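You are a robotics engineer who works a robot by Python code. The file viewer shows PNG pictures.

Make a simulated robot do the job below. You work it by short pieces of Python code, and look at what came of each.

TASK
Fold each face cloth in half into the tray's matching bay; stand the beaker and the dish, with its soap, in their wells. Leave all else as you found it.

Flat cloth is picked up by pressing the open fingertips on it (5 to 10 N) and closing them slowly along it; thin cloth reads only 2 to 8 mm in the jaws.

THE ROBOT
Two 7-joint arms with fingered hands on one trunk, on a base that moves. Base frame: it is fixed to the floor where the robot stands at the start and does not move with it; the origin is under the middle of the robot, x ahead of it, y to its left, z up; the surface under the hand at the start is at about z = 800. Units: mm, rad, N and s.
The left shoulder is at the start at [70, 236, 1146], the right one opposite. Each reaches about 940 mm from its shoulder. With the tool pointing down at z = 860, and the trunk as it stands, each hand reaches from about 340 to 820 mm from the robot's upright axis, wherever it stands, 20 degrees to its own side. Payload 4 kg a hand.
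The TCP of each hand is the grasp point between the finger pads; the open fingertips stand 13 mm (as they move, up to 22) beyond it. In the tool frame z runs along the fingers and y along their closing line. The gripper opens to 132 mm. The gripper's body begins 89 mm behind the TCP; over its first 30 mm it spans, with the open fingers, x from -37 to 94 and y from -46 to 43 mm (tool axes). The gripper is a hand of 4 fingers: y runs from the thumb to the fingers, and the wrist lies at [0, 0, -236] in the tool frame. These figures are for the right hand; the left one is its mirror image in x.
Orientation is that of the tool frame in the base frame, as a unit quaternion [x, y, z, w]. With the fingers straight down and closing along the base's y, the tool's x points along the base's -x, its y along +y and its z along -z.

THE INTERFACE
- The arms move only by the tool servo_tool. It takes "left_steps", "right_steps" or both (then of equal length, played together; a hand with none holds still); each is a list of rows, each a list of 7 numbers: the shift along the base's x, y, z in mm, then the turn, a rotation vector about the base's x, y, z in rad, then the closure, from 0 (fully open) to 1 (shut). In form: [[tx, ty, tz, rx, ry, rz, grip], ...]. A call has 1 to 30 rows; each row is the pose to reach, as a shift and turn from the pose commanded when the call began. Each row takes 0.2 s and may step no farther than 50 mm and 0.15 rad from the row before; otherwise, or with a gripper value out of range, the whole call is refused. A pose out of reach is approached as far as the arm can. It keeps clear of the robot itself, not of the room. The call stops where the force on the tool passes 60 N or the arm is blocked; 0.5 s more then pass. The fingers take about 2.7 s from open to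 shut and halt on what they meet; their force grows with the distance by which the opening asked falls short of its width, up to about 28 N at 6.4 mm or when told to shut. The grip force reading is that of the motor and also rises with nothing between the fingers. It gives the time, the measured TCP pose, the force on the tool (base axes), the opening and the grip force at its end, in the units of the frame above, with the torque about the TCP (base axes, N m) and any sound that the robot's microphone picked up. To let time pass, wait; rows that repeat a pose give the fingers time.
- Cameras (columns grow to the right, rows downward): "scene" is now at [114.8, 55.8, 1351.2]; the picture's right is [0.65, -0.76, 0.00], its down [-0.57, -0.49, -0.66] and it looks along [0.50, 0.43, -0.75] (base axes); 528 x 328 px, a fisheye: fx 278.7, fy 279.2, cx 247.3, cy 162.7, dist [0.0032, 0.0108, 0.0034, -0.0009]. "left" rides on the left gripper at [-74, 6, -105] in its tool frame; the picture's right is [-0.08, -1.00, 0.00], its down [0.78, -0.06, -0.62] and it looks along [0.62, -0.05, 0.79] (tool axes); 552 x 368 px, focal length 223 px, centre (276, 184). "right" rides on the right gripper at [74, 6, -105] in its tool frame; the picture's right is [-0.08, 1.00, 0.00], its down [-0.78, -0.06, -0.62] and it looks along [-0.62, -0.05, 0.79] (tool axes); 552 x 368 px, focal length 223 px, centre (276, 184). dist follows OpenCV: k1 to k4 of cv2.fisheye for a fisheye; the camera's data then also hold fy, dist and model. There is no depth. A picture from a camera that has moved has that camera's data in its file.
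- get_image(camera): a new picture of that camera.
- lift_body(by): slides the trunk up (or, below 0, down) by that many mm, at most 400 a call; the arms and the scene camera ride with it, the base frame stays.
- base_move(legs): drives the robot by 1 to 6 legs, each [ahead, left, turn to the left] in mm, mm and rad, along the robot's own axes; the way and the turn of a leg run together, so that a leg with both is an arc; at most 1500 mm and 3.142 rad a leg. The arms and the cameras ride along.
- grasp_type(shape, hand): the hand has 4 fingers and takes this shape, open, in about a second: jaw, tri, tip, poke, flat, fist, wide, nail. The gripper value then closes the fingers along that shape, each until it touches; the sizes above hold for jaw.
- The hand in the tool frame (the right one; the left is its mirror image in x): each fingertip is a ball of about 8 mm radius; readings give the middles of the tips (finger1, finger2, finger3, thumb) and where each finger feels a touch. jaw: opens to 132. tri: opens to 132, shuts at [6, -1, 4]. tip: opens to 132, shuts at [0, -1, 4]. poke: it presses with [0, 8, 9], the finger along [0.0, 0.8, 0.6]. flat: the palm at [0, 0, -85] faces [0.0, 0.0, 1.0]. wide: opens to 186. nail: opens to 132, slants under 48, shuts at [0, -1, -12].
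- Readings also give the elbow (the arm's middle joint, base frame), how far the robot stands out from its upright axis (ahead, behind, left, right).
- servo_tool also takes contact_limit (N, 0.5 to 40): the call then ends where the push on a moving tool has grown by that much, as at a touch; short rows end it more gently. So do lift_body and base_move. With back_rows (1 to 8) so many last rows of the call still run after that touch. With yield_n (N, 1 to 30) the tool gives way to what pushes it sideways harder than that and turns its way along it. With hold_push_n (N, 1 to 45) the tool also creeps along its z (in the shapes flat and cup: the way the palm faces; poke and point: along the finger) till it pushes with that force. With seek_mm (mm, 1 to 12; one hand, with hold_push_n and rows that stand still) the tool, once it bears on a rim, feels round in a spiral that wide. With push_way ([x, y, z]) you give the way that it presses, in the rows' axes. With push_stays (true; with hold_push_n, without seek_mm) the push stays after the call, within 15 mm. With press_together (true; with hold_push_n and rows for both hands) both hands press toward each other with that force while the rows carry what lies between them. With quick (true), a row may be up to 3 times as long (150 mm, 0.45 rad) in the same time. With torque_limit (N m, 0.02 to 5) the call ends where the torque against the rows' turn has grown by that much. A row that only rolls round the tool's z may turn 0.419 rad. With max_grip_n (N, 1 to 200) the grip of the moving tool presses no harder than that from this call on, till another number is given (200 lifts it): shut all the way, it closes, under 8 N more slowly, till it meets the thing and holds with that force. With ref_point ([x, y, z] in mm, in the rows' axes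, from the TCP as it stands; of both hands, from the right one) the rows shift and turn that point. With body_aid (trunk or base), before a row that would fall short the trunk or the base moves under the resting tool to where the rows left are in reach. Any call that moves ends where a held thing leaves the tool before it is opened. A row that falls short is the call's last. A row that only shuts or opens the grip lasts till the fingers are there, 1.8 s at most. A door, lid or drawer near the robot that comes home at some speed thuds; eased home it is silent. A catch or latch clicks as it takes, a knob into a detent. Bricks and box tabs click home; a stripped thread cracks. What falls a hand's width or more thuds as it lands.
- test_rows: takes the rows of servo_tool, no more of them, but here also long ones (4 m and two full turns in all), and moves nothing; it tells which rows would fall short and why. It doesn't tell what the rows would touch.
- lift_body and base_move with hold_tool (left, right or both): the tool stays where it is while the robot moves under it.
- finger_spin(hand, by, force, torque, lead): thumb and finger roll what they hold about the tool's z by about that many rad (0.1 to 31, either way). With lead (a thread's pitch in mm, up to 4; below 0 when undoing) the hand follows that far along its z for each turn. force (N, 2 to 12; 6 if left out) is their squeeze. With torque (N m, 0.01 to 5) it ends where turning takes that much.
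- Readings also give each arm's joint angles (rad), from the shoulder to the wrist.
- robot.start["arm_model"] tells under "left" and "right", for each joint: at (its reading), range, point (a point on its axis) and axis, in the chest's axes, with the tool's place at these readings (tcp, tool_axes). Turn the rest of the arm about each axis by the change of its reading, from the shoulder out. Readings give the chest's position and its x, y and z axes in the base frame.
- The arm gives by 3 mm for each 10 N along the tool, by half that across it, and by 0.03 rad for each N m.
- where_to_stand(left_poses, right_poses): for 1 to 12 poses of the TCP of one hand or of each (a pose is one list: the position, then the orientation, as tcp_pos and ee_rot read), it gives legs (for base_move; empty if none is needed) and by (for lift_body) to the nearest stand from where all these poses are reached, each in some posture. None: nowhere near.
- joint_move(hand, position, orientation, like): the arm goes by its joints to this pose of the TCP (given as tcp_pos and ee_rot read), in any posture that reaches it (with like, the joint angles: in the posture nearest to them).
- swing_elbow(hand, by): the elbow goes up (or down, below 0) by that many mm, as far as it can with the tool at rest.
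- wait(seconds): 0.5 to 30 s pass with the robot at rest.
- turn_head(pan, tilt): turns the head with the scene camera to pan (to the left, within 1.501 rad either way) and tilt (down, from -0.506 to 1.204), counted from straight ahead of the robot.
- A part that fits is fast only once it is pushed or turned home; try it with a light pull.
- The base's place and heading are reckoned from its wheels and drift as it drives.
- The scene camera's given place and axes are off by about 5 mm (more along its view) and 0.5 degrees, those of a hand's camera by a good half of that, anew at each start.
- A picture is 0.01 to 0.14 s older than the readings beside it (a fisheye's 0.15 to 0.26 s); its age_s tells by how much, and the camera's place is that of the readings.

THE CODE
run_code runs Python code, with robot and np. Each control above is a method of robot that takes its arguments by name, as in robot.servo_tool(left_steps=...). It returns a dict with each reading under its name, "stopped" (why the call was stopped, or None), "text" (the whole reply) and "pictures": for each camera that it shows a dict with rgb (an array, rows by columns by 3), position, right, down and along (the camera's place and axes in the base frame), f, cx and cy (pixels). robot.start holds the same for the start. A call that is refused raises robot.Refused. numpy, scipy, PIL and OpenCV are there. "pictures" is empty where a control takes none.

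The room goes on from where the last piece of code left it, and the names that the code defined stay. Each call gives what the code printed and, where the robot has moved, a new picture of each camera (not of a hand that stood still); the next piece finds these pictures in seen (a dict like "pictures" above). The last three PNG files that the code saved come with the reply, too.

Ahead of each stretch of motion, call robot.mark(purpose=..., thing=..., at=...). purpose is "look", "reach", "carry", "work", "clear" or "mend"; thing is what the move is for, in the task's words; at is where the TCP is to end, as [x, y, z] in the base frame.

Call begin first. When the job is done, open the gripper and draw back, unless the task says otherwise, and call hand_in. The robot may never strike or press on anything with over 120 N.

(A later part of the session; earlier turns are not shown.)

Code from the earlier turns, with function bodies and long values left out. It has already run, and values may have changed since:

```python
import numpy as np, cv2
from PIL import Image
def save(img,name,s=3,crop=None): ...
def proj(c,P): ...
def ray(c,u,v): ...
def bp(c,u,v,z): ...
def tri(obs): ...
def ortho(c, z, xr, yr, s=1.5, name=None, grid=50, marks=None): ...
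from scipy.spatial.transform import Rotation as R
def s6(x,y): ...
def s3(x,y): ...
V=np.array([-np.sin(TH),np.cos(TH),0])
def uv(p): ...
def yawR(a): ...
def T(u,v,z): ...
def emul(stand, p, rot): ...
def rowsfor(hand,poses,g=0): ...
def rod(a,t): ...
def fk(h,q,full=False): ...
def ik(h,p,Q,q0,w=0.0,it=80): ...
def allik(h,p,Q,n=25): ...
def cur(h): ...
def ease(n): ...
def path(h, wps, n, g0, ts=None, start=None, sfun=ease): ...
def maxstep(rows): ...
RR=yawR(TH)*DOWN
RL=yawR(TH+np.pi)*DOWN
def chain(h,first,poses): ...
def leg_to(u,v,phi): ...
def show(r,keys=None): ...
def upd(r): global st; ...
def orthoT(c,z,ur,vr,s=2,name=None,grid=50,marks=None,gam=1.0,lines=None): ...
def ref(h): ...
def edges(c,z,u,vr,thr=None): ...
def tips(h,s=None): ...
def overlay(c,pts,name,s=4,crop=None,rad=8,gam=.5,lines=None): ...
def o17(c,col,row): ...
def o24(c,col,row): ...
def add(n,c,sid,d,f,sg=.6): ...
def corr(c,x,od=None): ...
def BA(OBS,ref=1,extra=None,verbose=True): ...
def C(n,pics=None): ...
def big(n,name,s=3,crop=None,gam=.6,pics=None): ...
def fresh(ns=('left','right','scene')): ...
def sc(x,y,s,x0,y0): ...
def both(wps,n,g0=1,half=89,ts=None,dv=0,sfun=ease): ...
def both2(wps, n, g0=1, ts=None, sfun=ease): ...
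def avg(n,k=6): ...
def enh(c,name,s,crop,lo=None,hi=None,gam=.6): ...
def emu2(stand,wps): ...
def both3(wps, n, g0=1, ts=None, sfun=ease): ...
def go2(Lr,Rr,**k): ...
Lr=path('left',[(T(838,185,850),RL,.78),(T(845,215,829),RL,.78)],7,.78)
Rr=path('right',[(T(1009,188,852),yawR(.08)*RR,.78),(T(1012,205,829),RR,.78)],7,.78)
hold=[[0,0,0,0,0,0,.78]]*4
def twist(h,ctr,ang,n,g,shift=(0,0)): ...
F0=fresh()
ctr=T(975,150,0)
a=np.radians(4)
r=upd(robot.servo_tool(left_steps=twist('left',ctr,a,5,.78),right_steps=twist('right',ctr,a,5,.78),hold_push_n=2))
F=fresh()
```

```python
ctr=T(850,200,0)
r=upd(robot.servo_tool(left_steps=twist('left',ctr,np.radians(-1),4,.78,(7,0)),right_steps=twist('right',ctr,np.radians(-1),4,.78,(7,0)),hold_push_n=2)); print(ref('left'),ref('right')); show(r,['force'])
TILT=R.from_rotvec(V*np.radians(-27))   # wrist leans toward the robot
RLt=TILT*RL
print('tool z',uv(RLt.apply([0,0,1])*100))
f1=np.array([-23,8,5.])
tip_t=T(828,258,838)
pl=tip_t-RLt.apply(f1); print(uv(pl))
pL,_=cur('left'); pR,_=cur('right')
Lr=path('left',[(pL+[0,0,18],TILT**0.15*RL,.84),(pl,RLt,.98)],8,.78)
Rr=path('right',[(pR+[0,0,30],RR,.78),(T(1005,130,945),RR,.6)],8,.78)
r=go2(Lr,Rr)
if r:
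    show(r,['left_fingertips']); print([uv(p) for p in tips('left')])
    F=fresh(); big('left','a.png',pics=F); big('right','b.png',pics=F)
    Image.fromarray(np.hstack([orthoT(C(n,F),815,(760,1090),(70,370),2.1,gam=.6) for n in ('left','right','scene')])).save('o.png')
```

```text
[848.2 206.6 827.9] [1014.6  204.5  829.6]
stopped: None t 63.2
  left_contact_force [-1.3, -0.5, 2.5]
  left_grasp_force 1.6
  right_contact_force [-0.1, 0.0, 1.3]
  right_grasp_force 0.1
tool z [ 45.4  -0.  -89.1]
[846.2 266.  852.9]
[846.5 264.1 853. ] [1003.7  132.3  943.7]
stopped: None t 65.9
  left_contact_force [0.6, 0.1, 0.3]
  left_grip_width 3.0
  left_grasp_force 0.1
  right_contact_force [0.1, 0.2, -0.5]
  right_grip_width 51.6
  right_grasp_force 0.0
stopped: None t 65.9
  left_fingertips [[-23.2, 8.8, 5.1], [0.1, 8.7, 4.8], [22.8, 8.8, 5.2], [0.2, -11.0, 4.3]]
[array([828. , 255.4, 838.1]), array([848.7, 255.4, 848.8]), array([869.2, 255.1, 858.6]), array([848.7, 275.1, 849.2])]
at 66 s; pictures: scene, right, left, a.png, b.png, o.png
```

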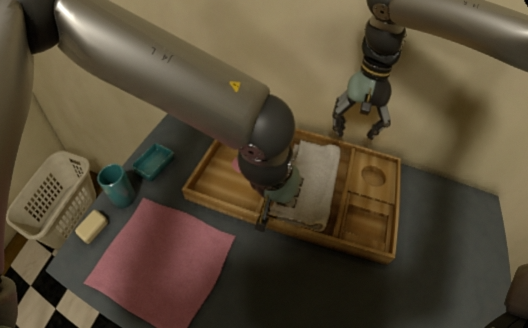

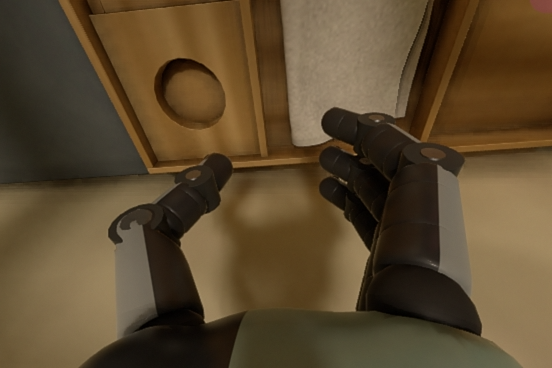

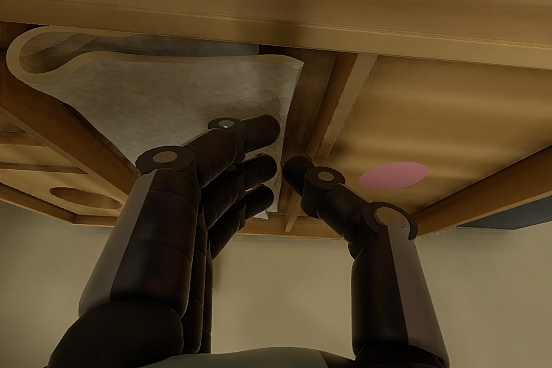

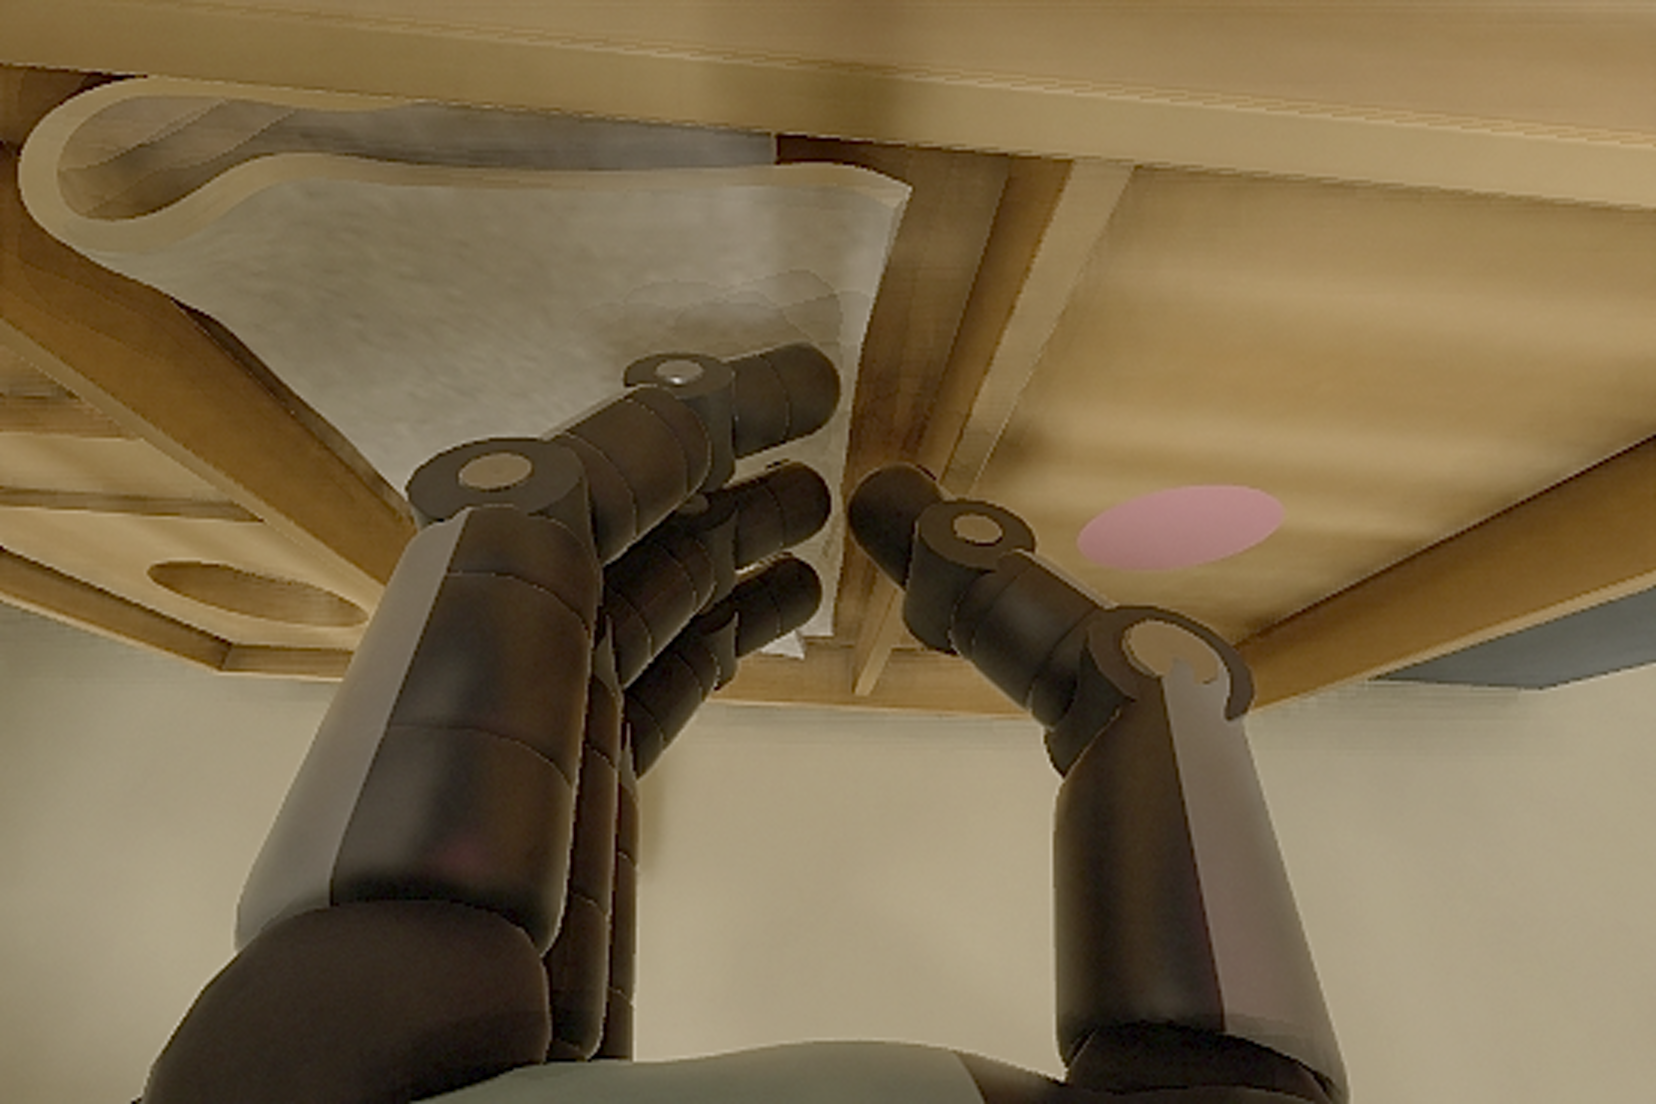

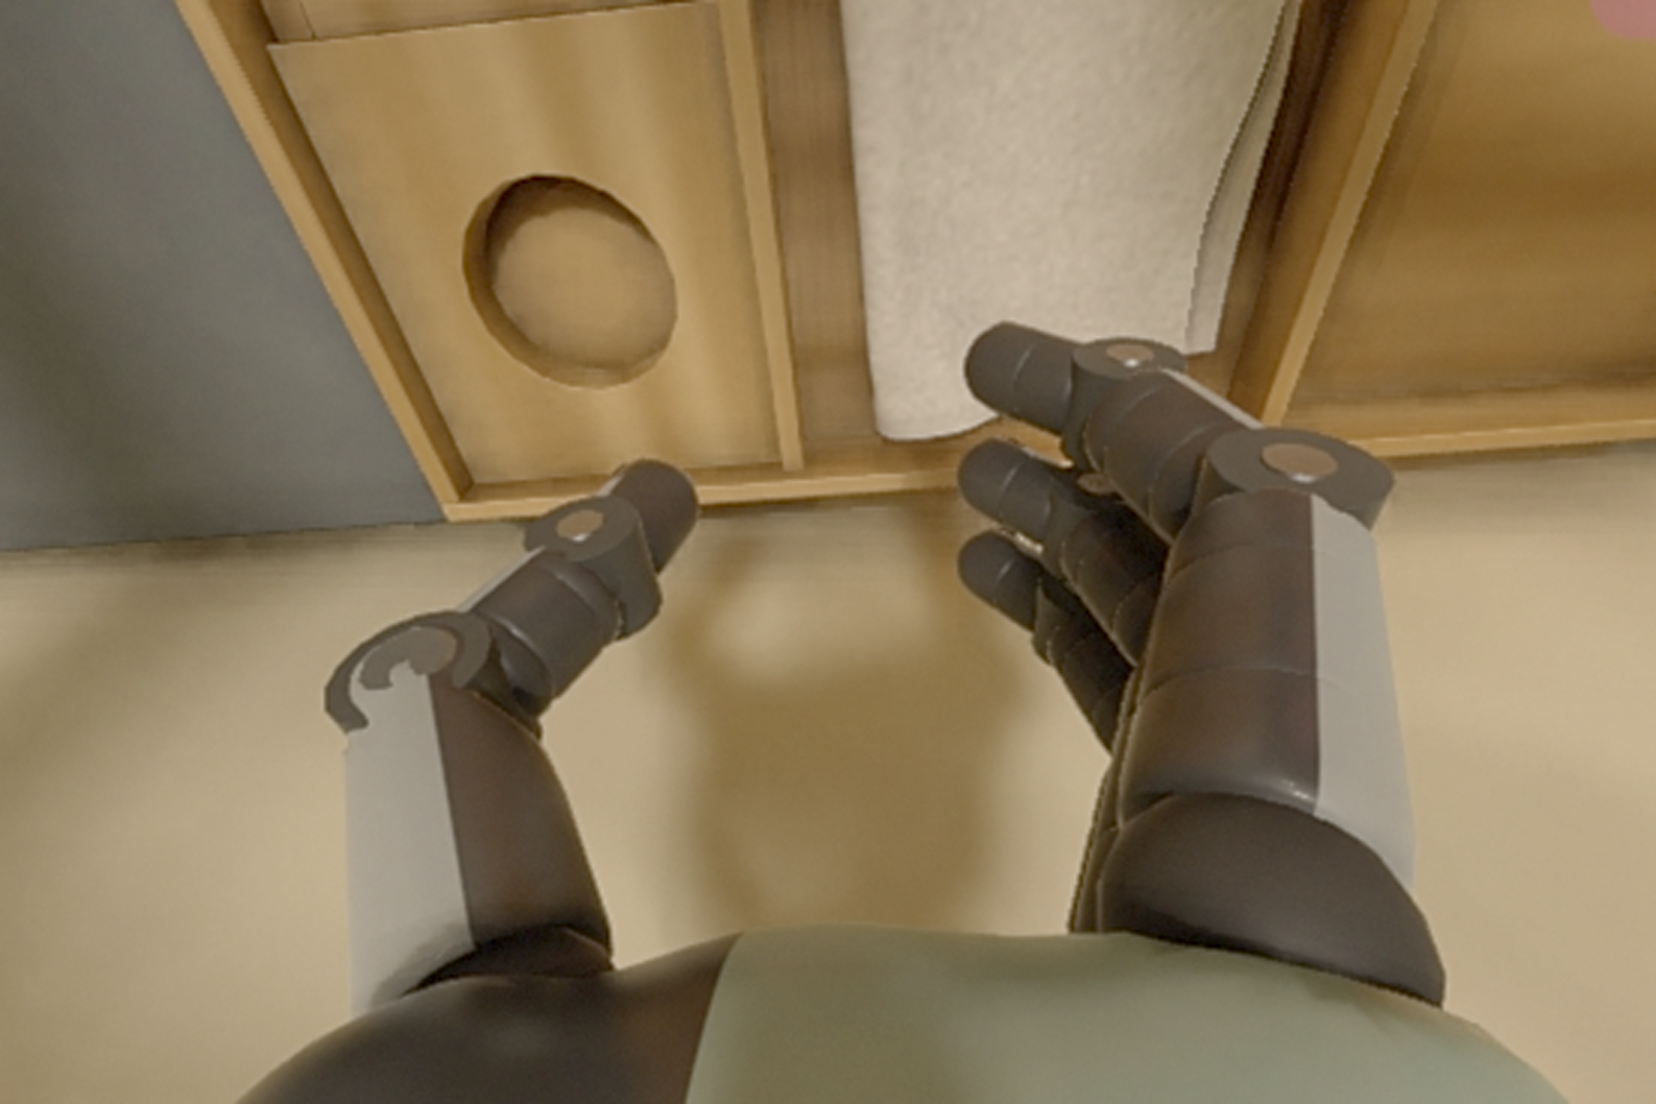

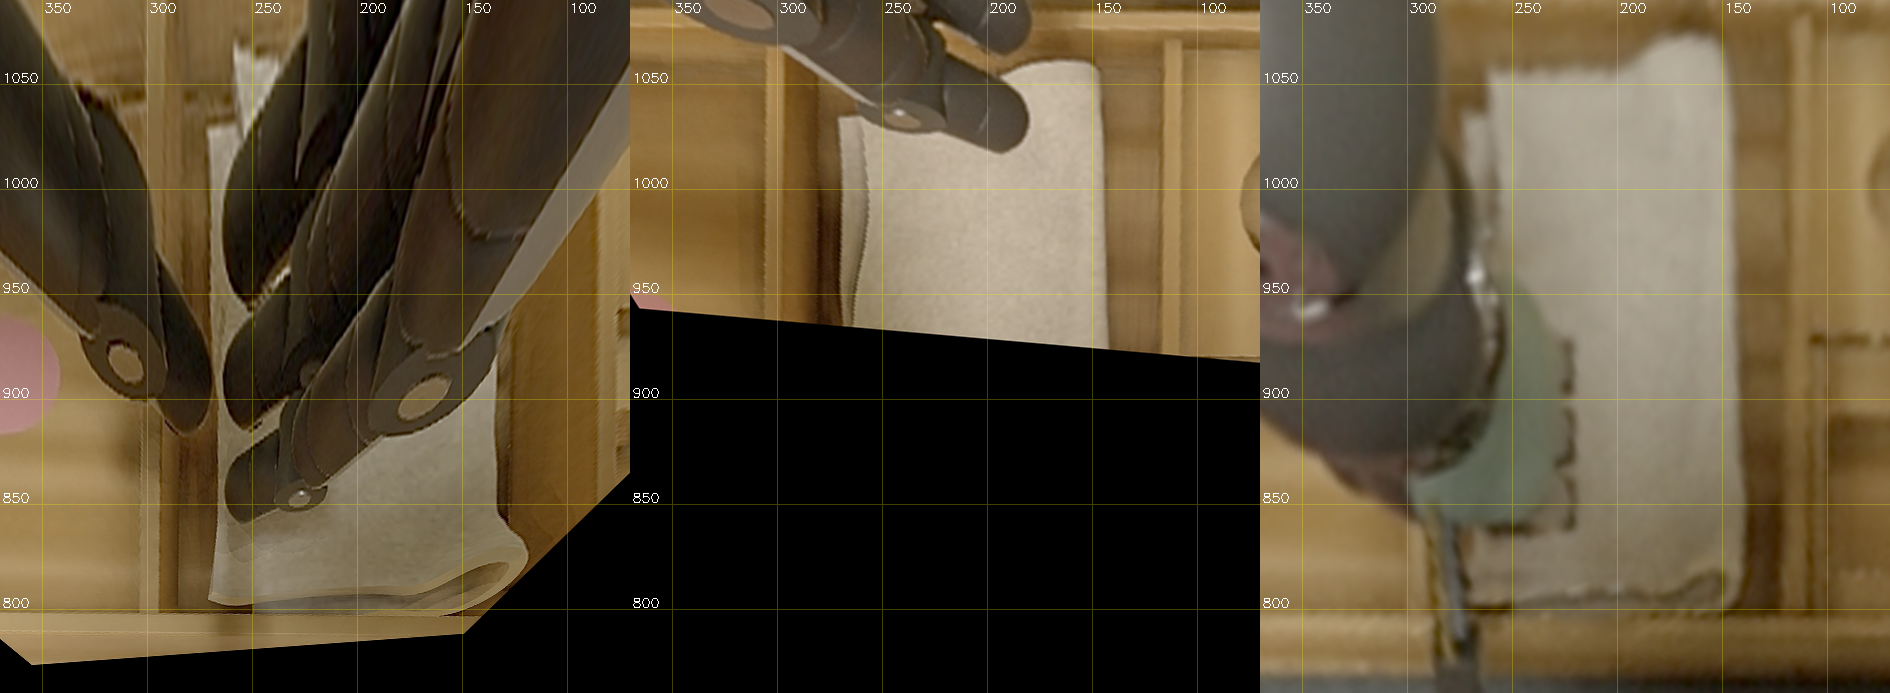

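```python
P12=F
g=0.66
f1=np.array([-23,30.4,5.])
def pose_f1(p): return p-RLt.apply(f1)
rows=path('left',[(pose_f1(T(824,263.5,838)),RLt,g),(pose_f1(T(823,264,823)),RLt,g)],8,.98,ts=[0,.6,1],sfun=lambda n:np.arange(1,n+1)/n)
r=upd(robot.servo_tool(left_steps=rows)); show(r,['left_contact','left_fingertips']); print([uv(p) for p in tips('left')])
r=upd(robot.servo_tool(left_steps=[[0,0,0,0,0,0,g]]*3,hold_push_n=1.5,push_way=[0,0,-1])); show(r,['left_contact','left_mean']); print([uv(p) for p in tips('left')])
F=fresh(); big('left','a.png',pics=F)
Image.fromarray(orthoT(C('left',F),813,(770,900),(110,310),5,gam=.6,grid=10)).save('o.png')
```

```text
stopped: None t 67.9
  left_contact_force [-0.2, 0.2, 0.8]
  left_fingertips [[-23.3, 30.1, 5.8], [0.0, 30.8, 4.6], [22.7, 30.6, 5.1], [-0.7, -31.6, 4.0]]
[array([822.6, 265.9, 821.3]), array([842.8, 265.2, 833. ]), array([863.3, 265.5, 842.8]), array([841.8, 327.6, 833.3])]
stopped: None t 69.0
  left_contact_force [0.5, -0.1, 0.3]
  left_mean force [-0.2, 0.31, 0.4]
[array([823.6, 266. , 818.5]), array([843.8, 265.4, 830.2]), array([864.3, 265.6, 840. ]), array([842.8, 327.8, 830.5])]
at 69 s; pictures: scene, left, a.png, o.png
```

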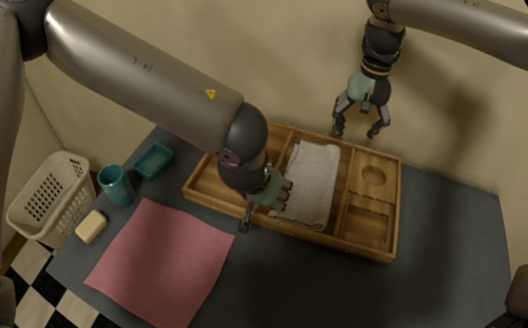

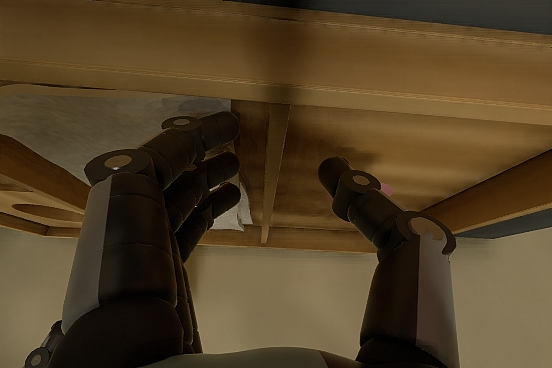

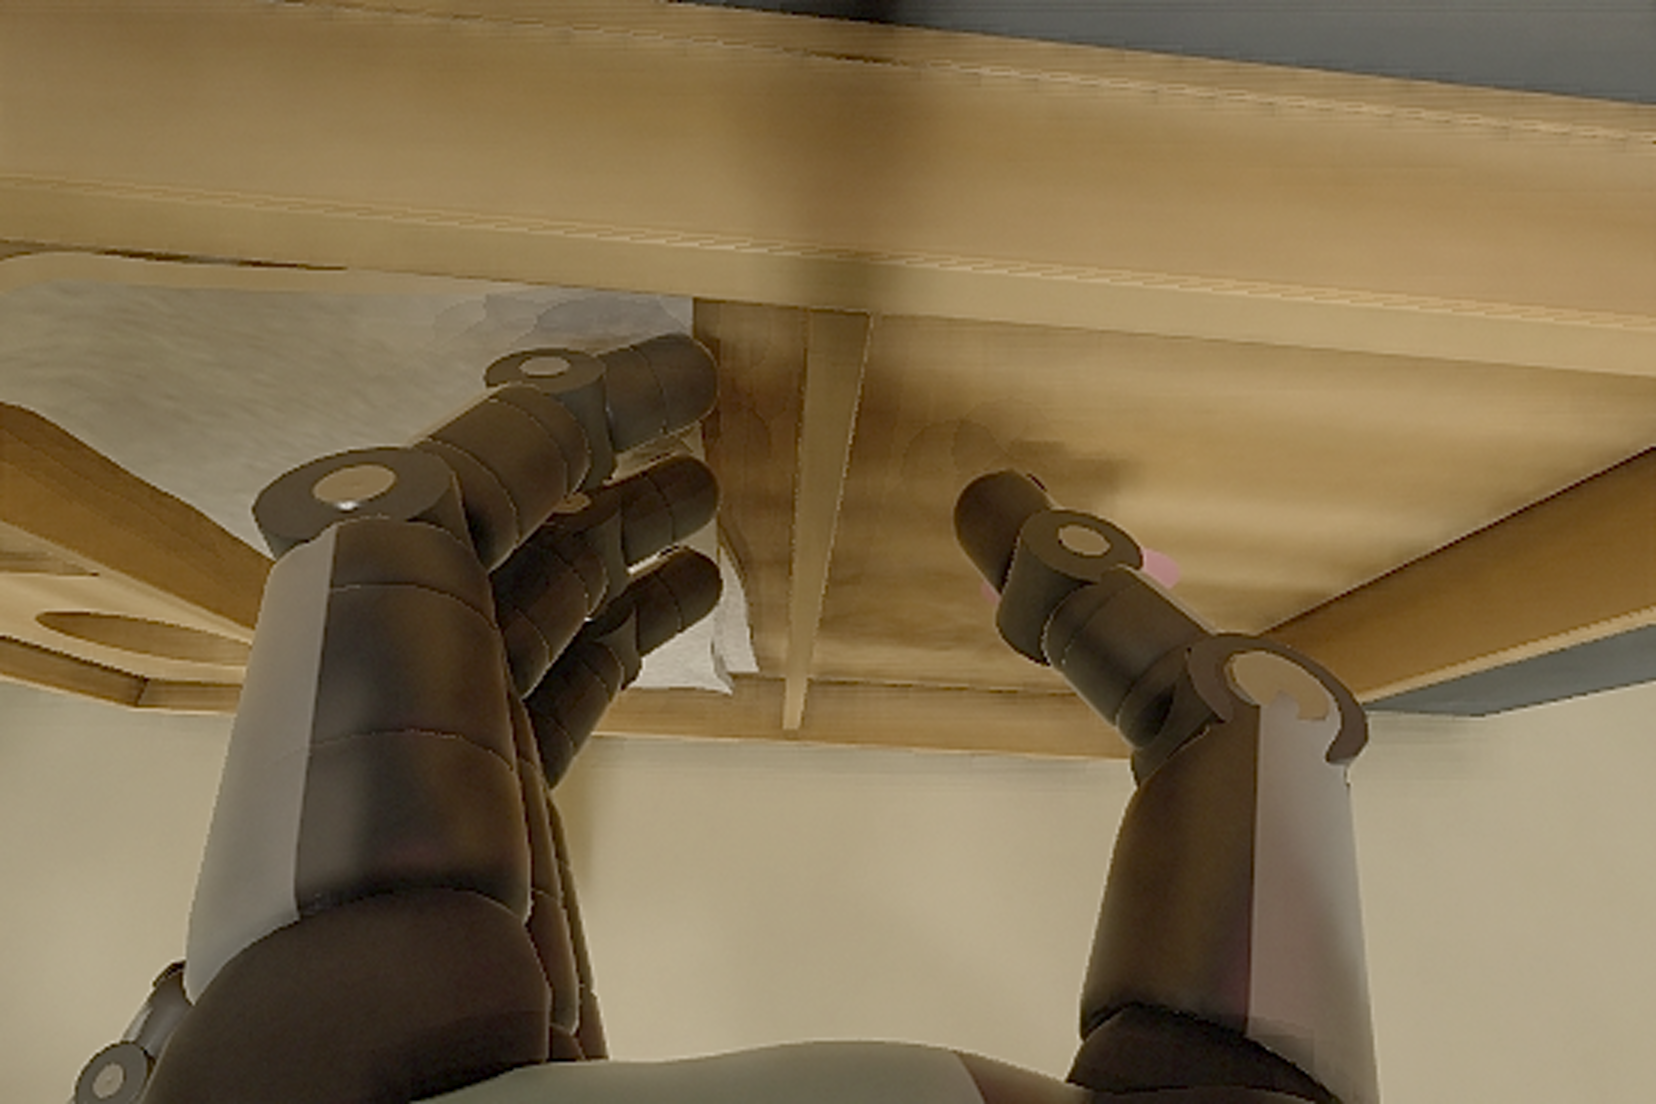

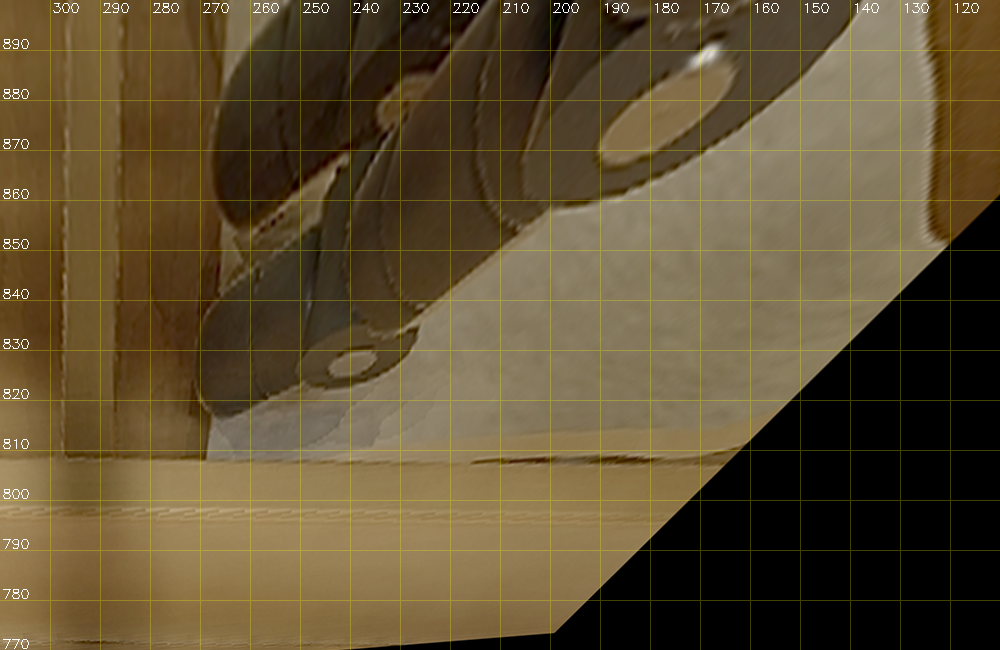

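```python
rows=[[0,0,0,0,0,0,g]]*3+[[*map(float,T(-13*s,-13*s,0)),0,0,0,g] for s in ease(7)]
r=upd(robot.servo_tool(left_steps=rows,hold_push_n=2,push_way=[0,0,-1])); show(r,['left_contact','left_mean']); print([uv(p) for p in tips('left')])
F=fresh(); big('left','a.png',pics=F)
Image.fromarray(np.hstack([orthoT(C(n,F),815,(760,1090),(70,370),2.1,gam=.6) for n in ('left','right','scene')])).save('o.png')
```

```text
stopped: None t 71.4
  left_contact_force [0.8, 0.3, 2.2]
[array([810. , 252.7, 817.7]), array([830.2, 252. , 829.4]), array([850.7, 252.2, 839.2]), array([829.2, 314.4, 829.7])]
at 71 s; pictures: scene, left, a.png, o.png
```

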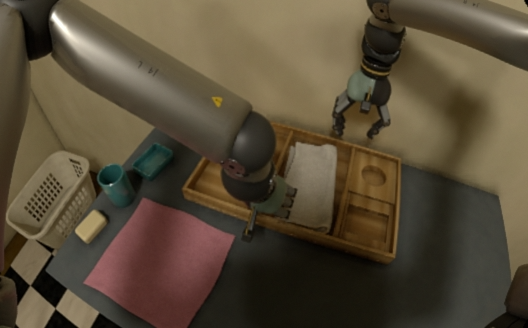

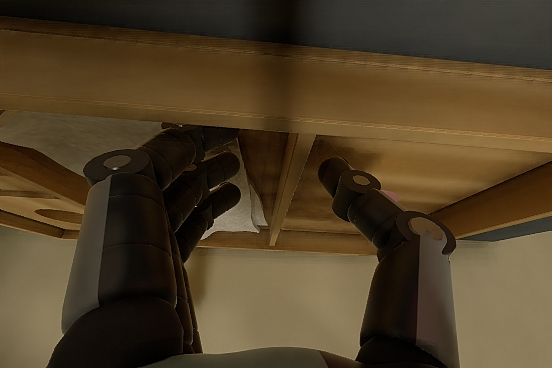

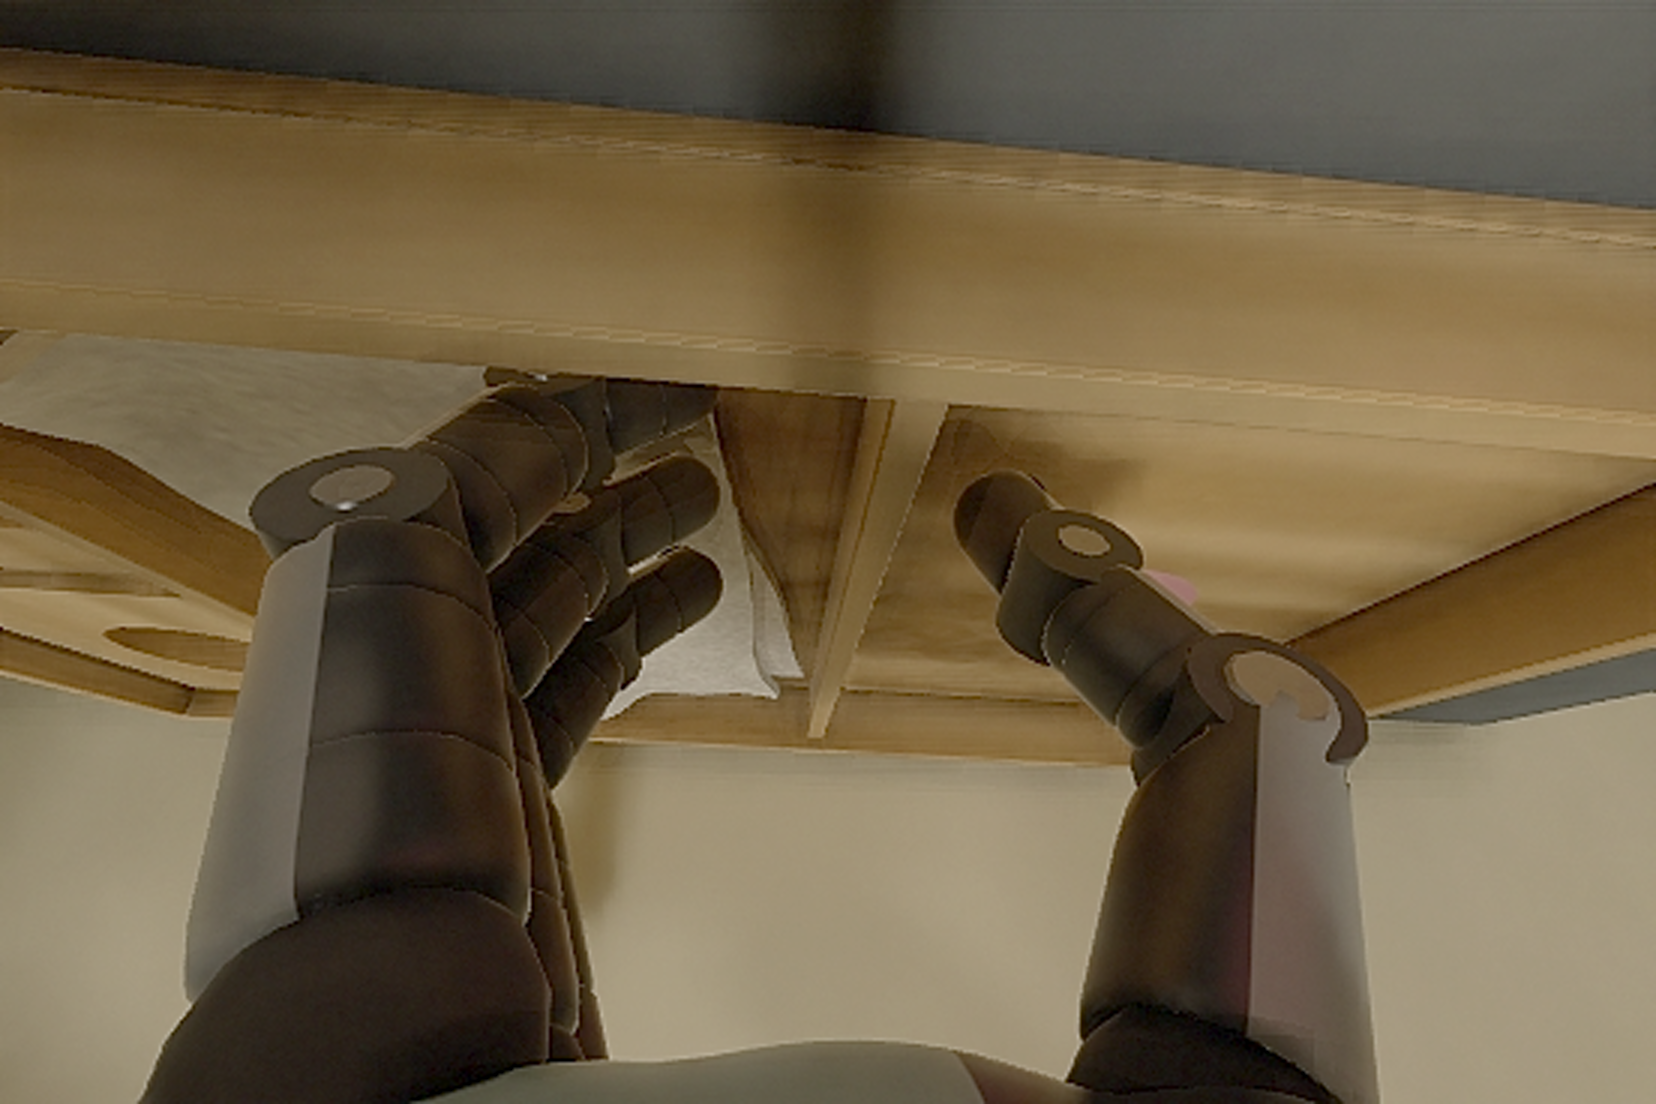

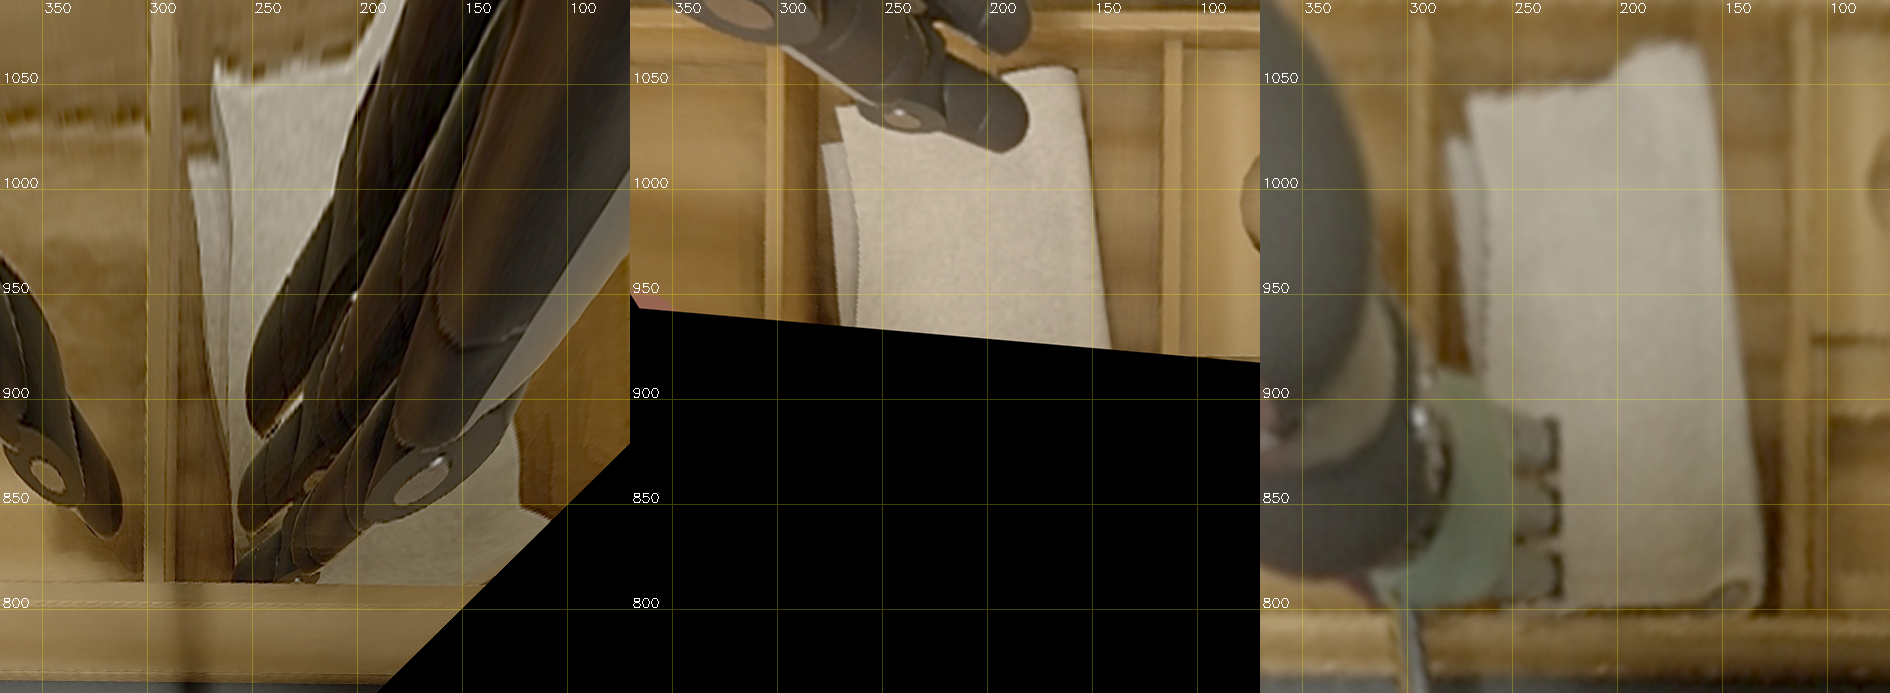

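```python
P13=F
pL,_=cur('left')
rows=path('left',[(pL+T(6,0,24),TILT**0.8*RL,g),(T(895,222,852),TILT**0.2*RL,g),(T(912,207,831),yawR(np.radians(3))*RL,g)],11,g)
r=upd(robot.servo_tool(left_steps=rows)); print(ref('left')); show(r,['left_contact'])
rows=[[0,0,0,0,0,0,g]]*4+twist('left',T(918,204,0),np.radians(-5.5),6,g,(6,0))
r=upd(robot.servo_tool(left_steps=rows,hold_push_n=4)); print(ref('left')); show(r,['left_contact'])
F=fresh(); big('left','a.png',pics=F)
Image.fromarray(np.hstack([orthoT(C(n,F),815,(760,1090),(70,370),2.1,gam=.6) for n in ('left','right','scene')])).save('o.png')
```

```text
[910.8 206.9 830.6]
stopped: None t 74.1
  left_contact_force [0.1, -0.5, -0.2]
[917.4 206.3 827.6]
stopped: None t 76.5
  left_contact_force [-0.6, -0.5, 4.3]
at 77 s; pictures: scene, left, a.png, o.png
```

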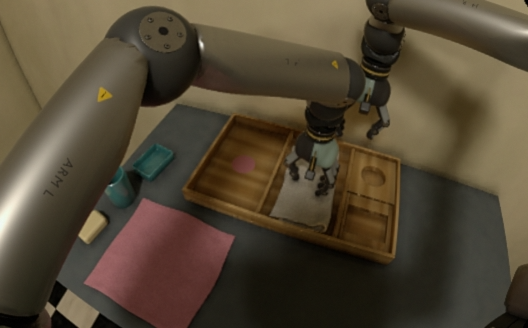

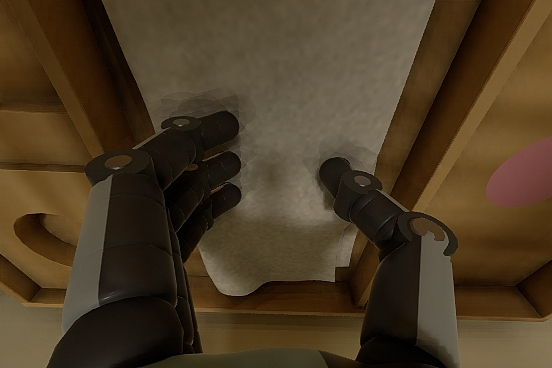

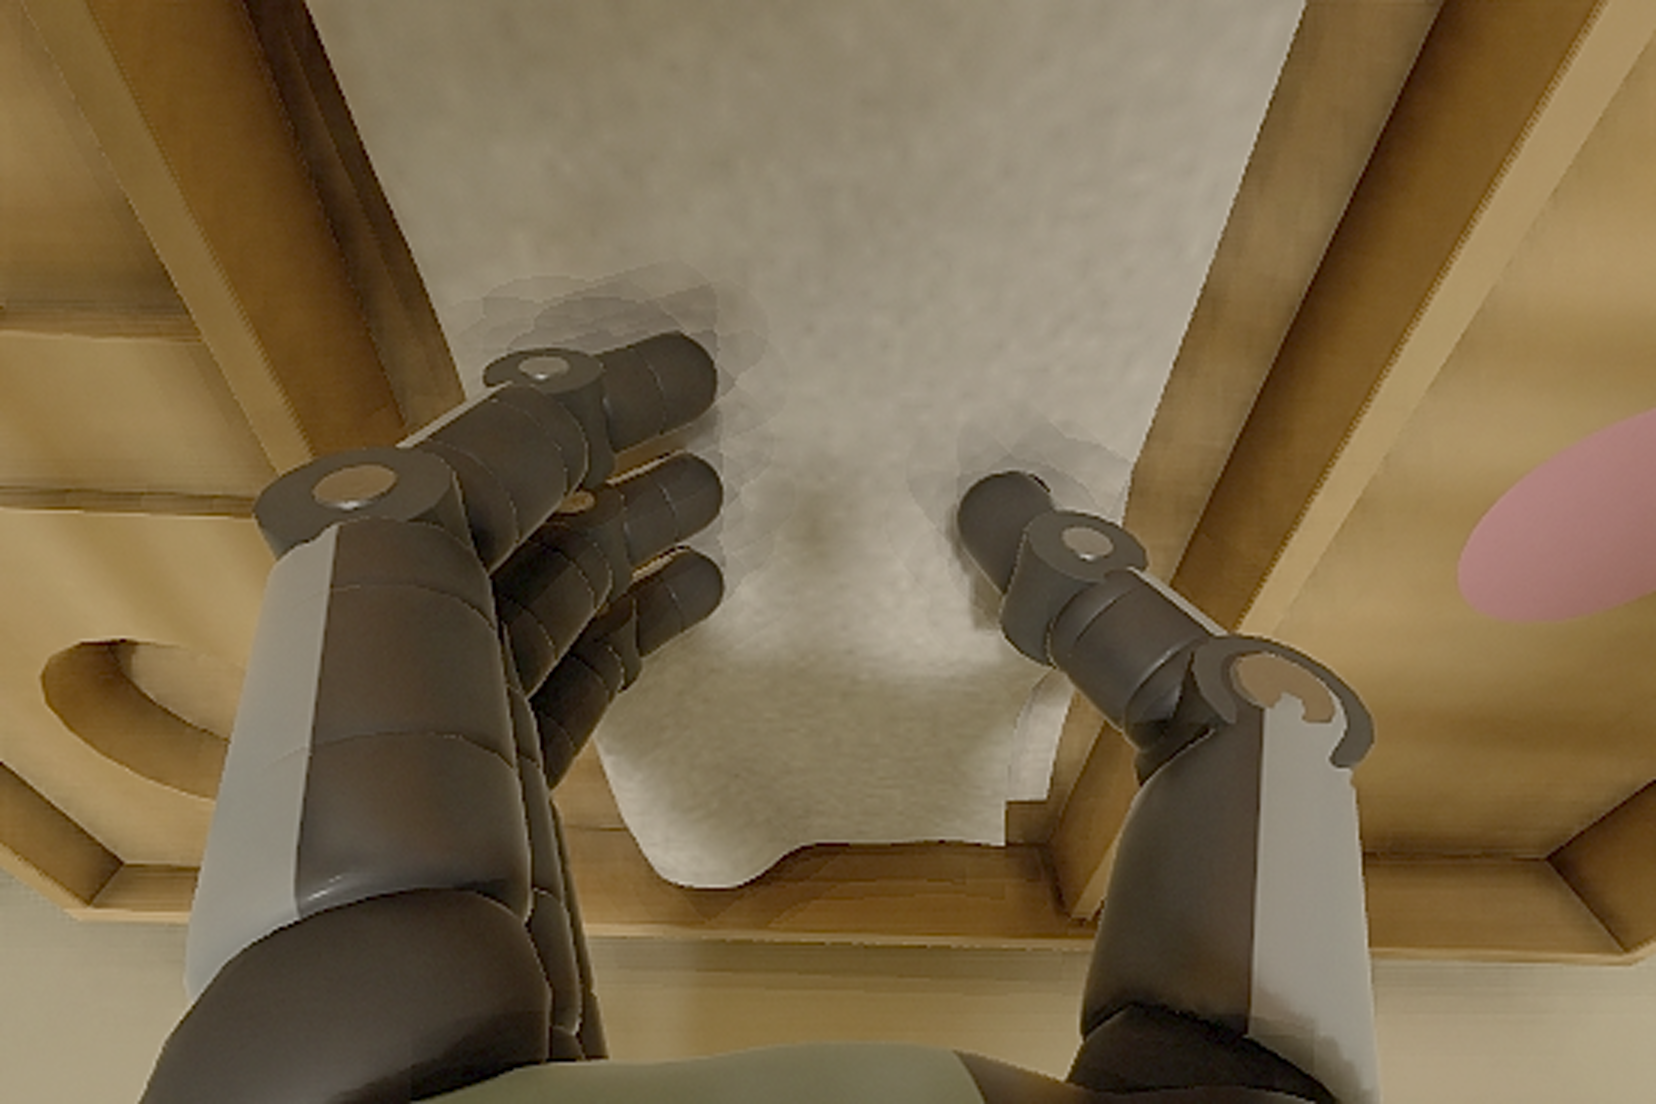

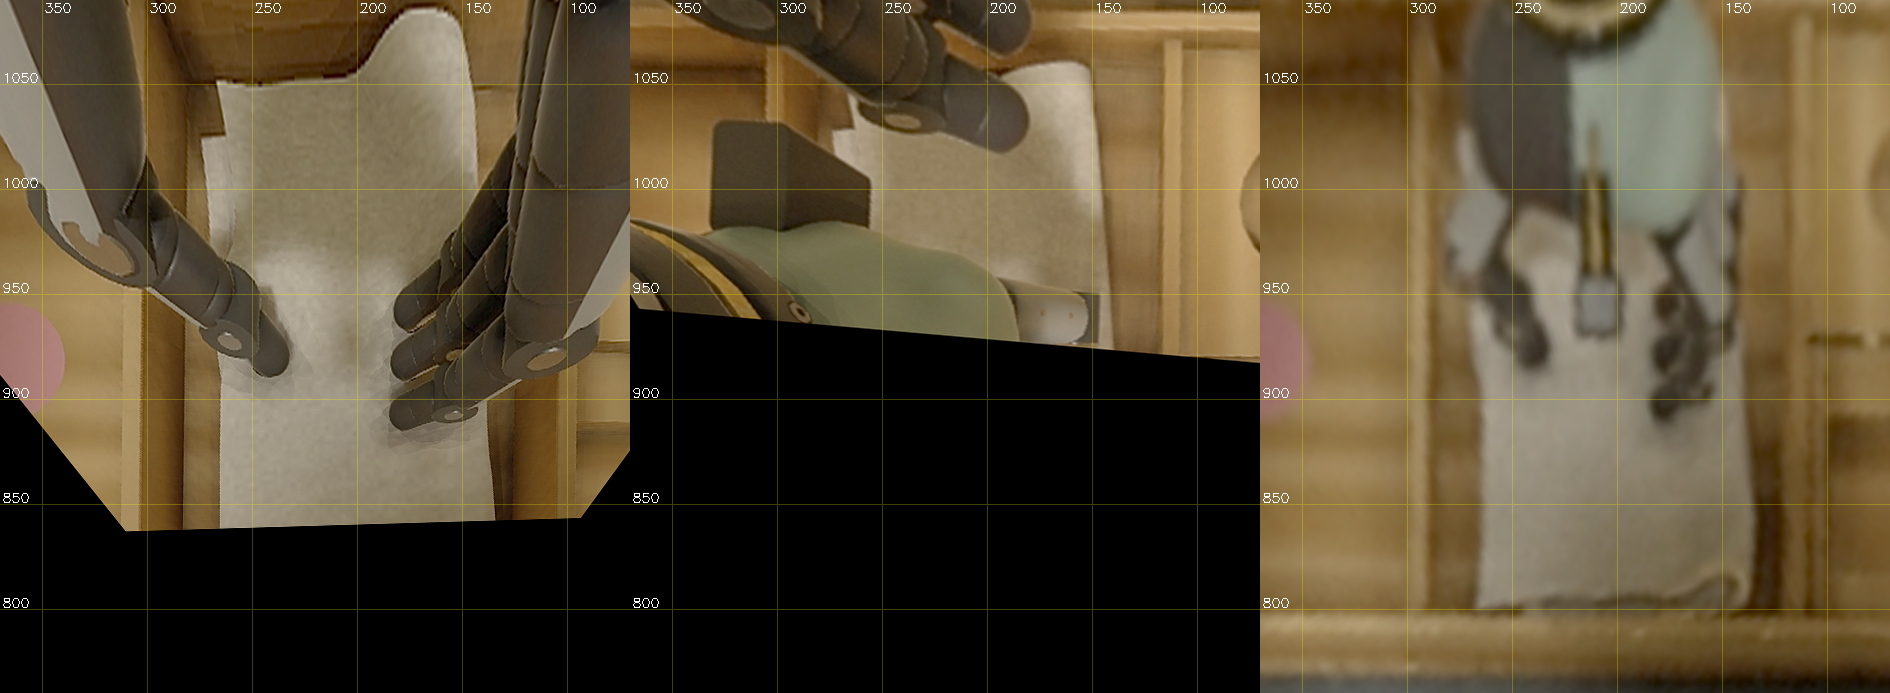

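```python
P14=F
robot.mark(purpose='clear',thing='white face cloth',at=list(map(float,T(665,262,930))))
pL,_=cur('left'); pR,_=cur('right')
Lr=path('left',[(pL+T(-8,2,40),RL,.62),(T(800,235,920),RL,.6),(T(665,268,930),RL,.6)],13,g)
Rr=path('right',[(T(985,135,945),RR,.6),(T(838,250,930),RR,.6)],13,.6,ts=[0,.4,1])
r=go2(Lr,Rr)
if r:
    F=fresh(); big('right','a.png',pics=F)
    Image.fromarray(np.hstack([orthoT(C(n,F),815,(760,1090),(70,370),2.1,gam=.6) for n in ('left','right','scene')])).save('o.png')
```

```text
[666.  269.6 928.5] [839.5 250.  930.6]
stopped: None t 79.7
  left_contact_force [0.1, 0.1, -1.1]
  left_grip_width 51.7
  left_grasp_force 0.0
  right_contact_force [0.2, -0.1, 0.3]
  right_grip_width 51.3
  right_grasp_force 0.1
at 80 s; pictures: scene, right, left, a.png, o.png
```

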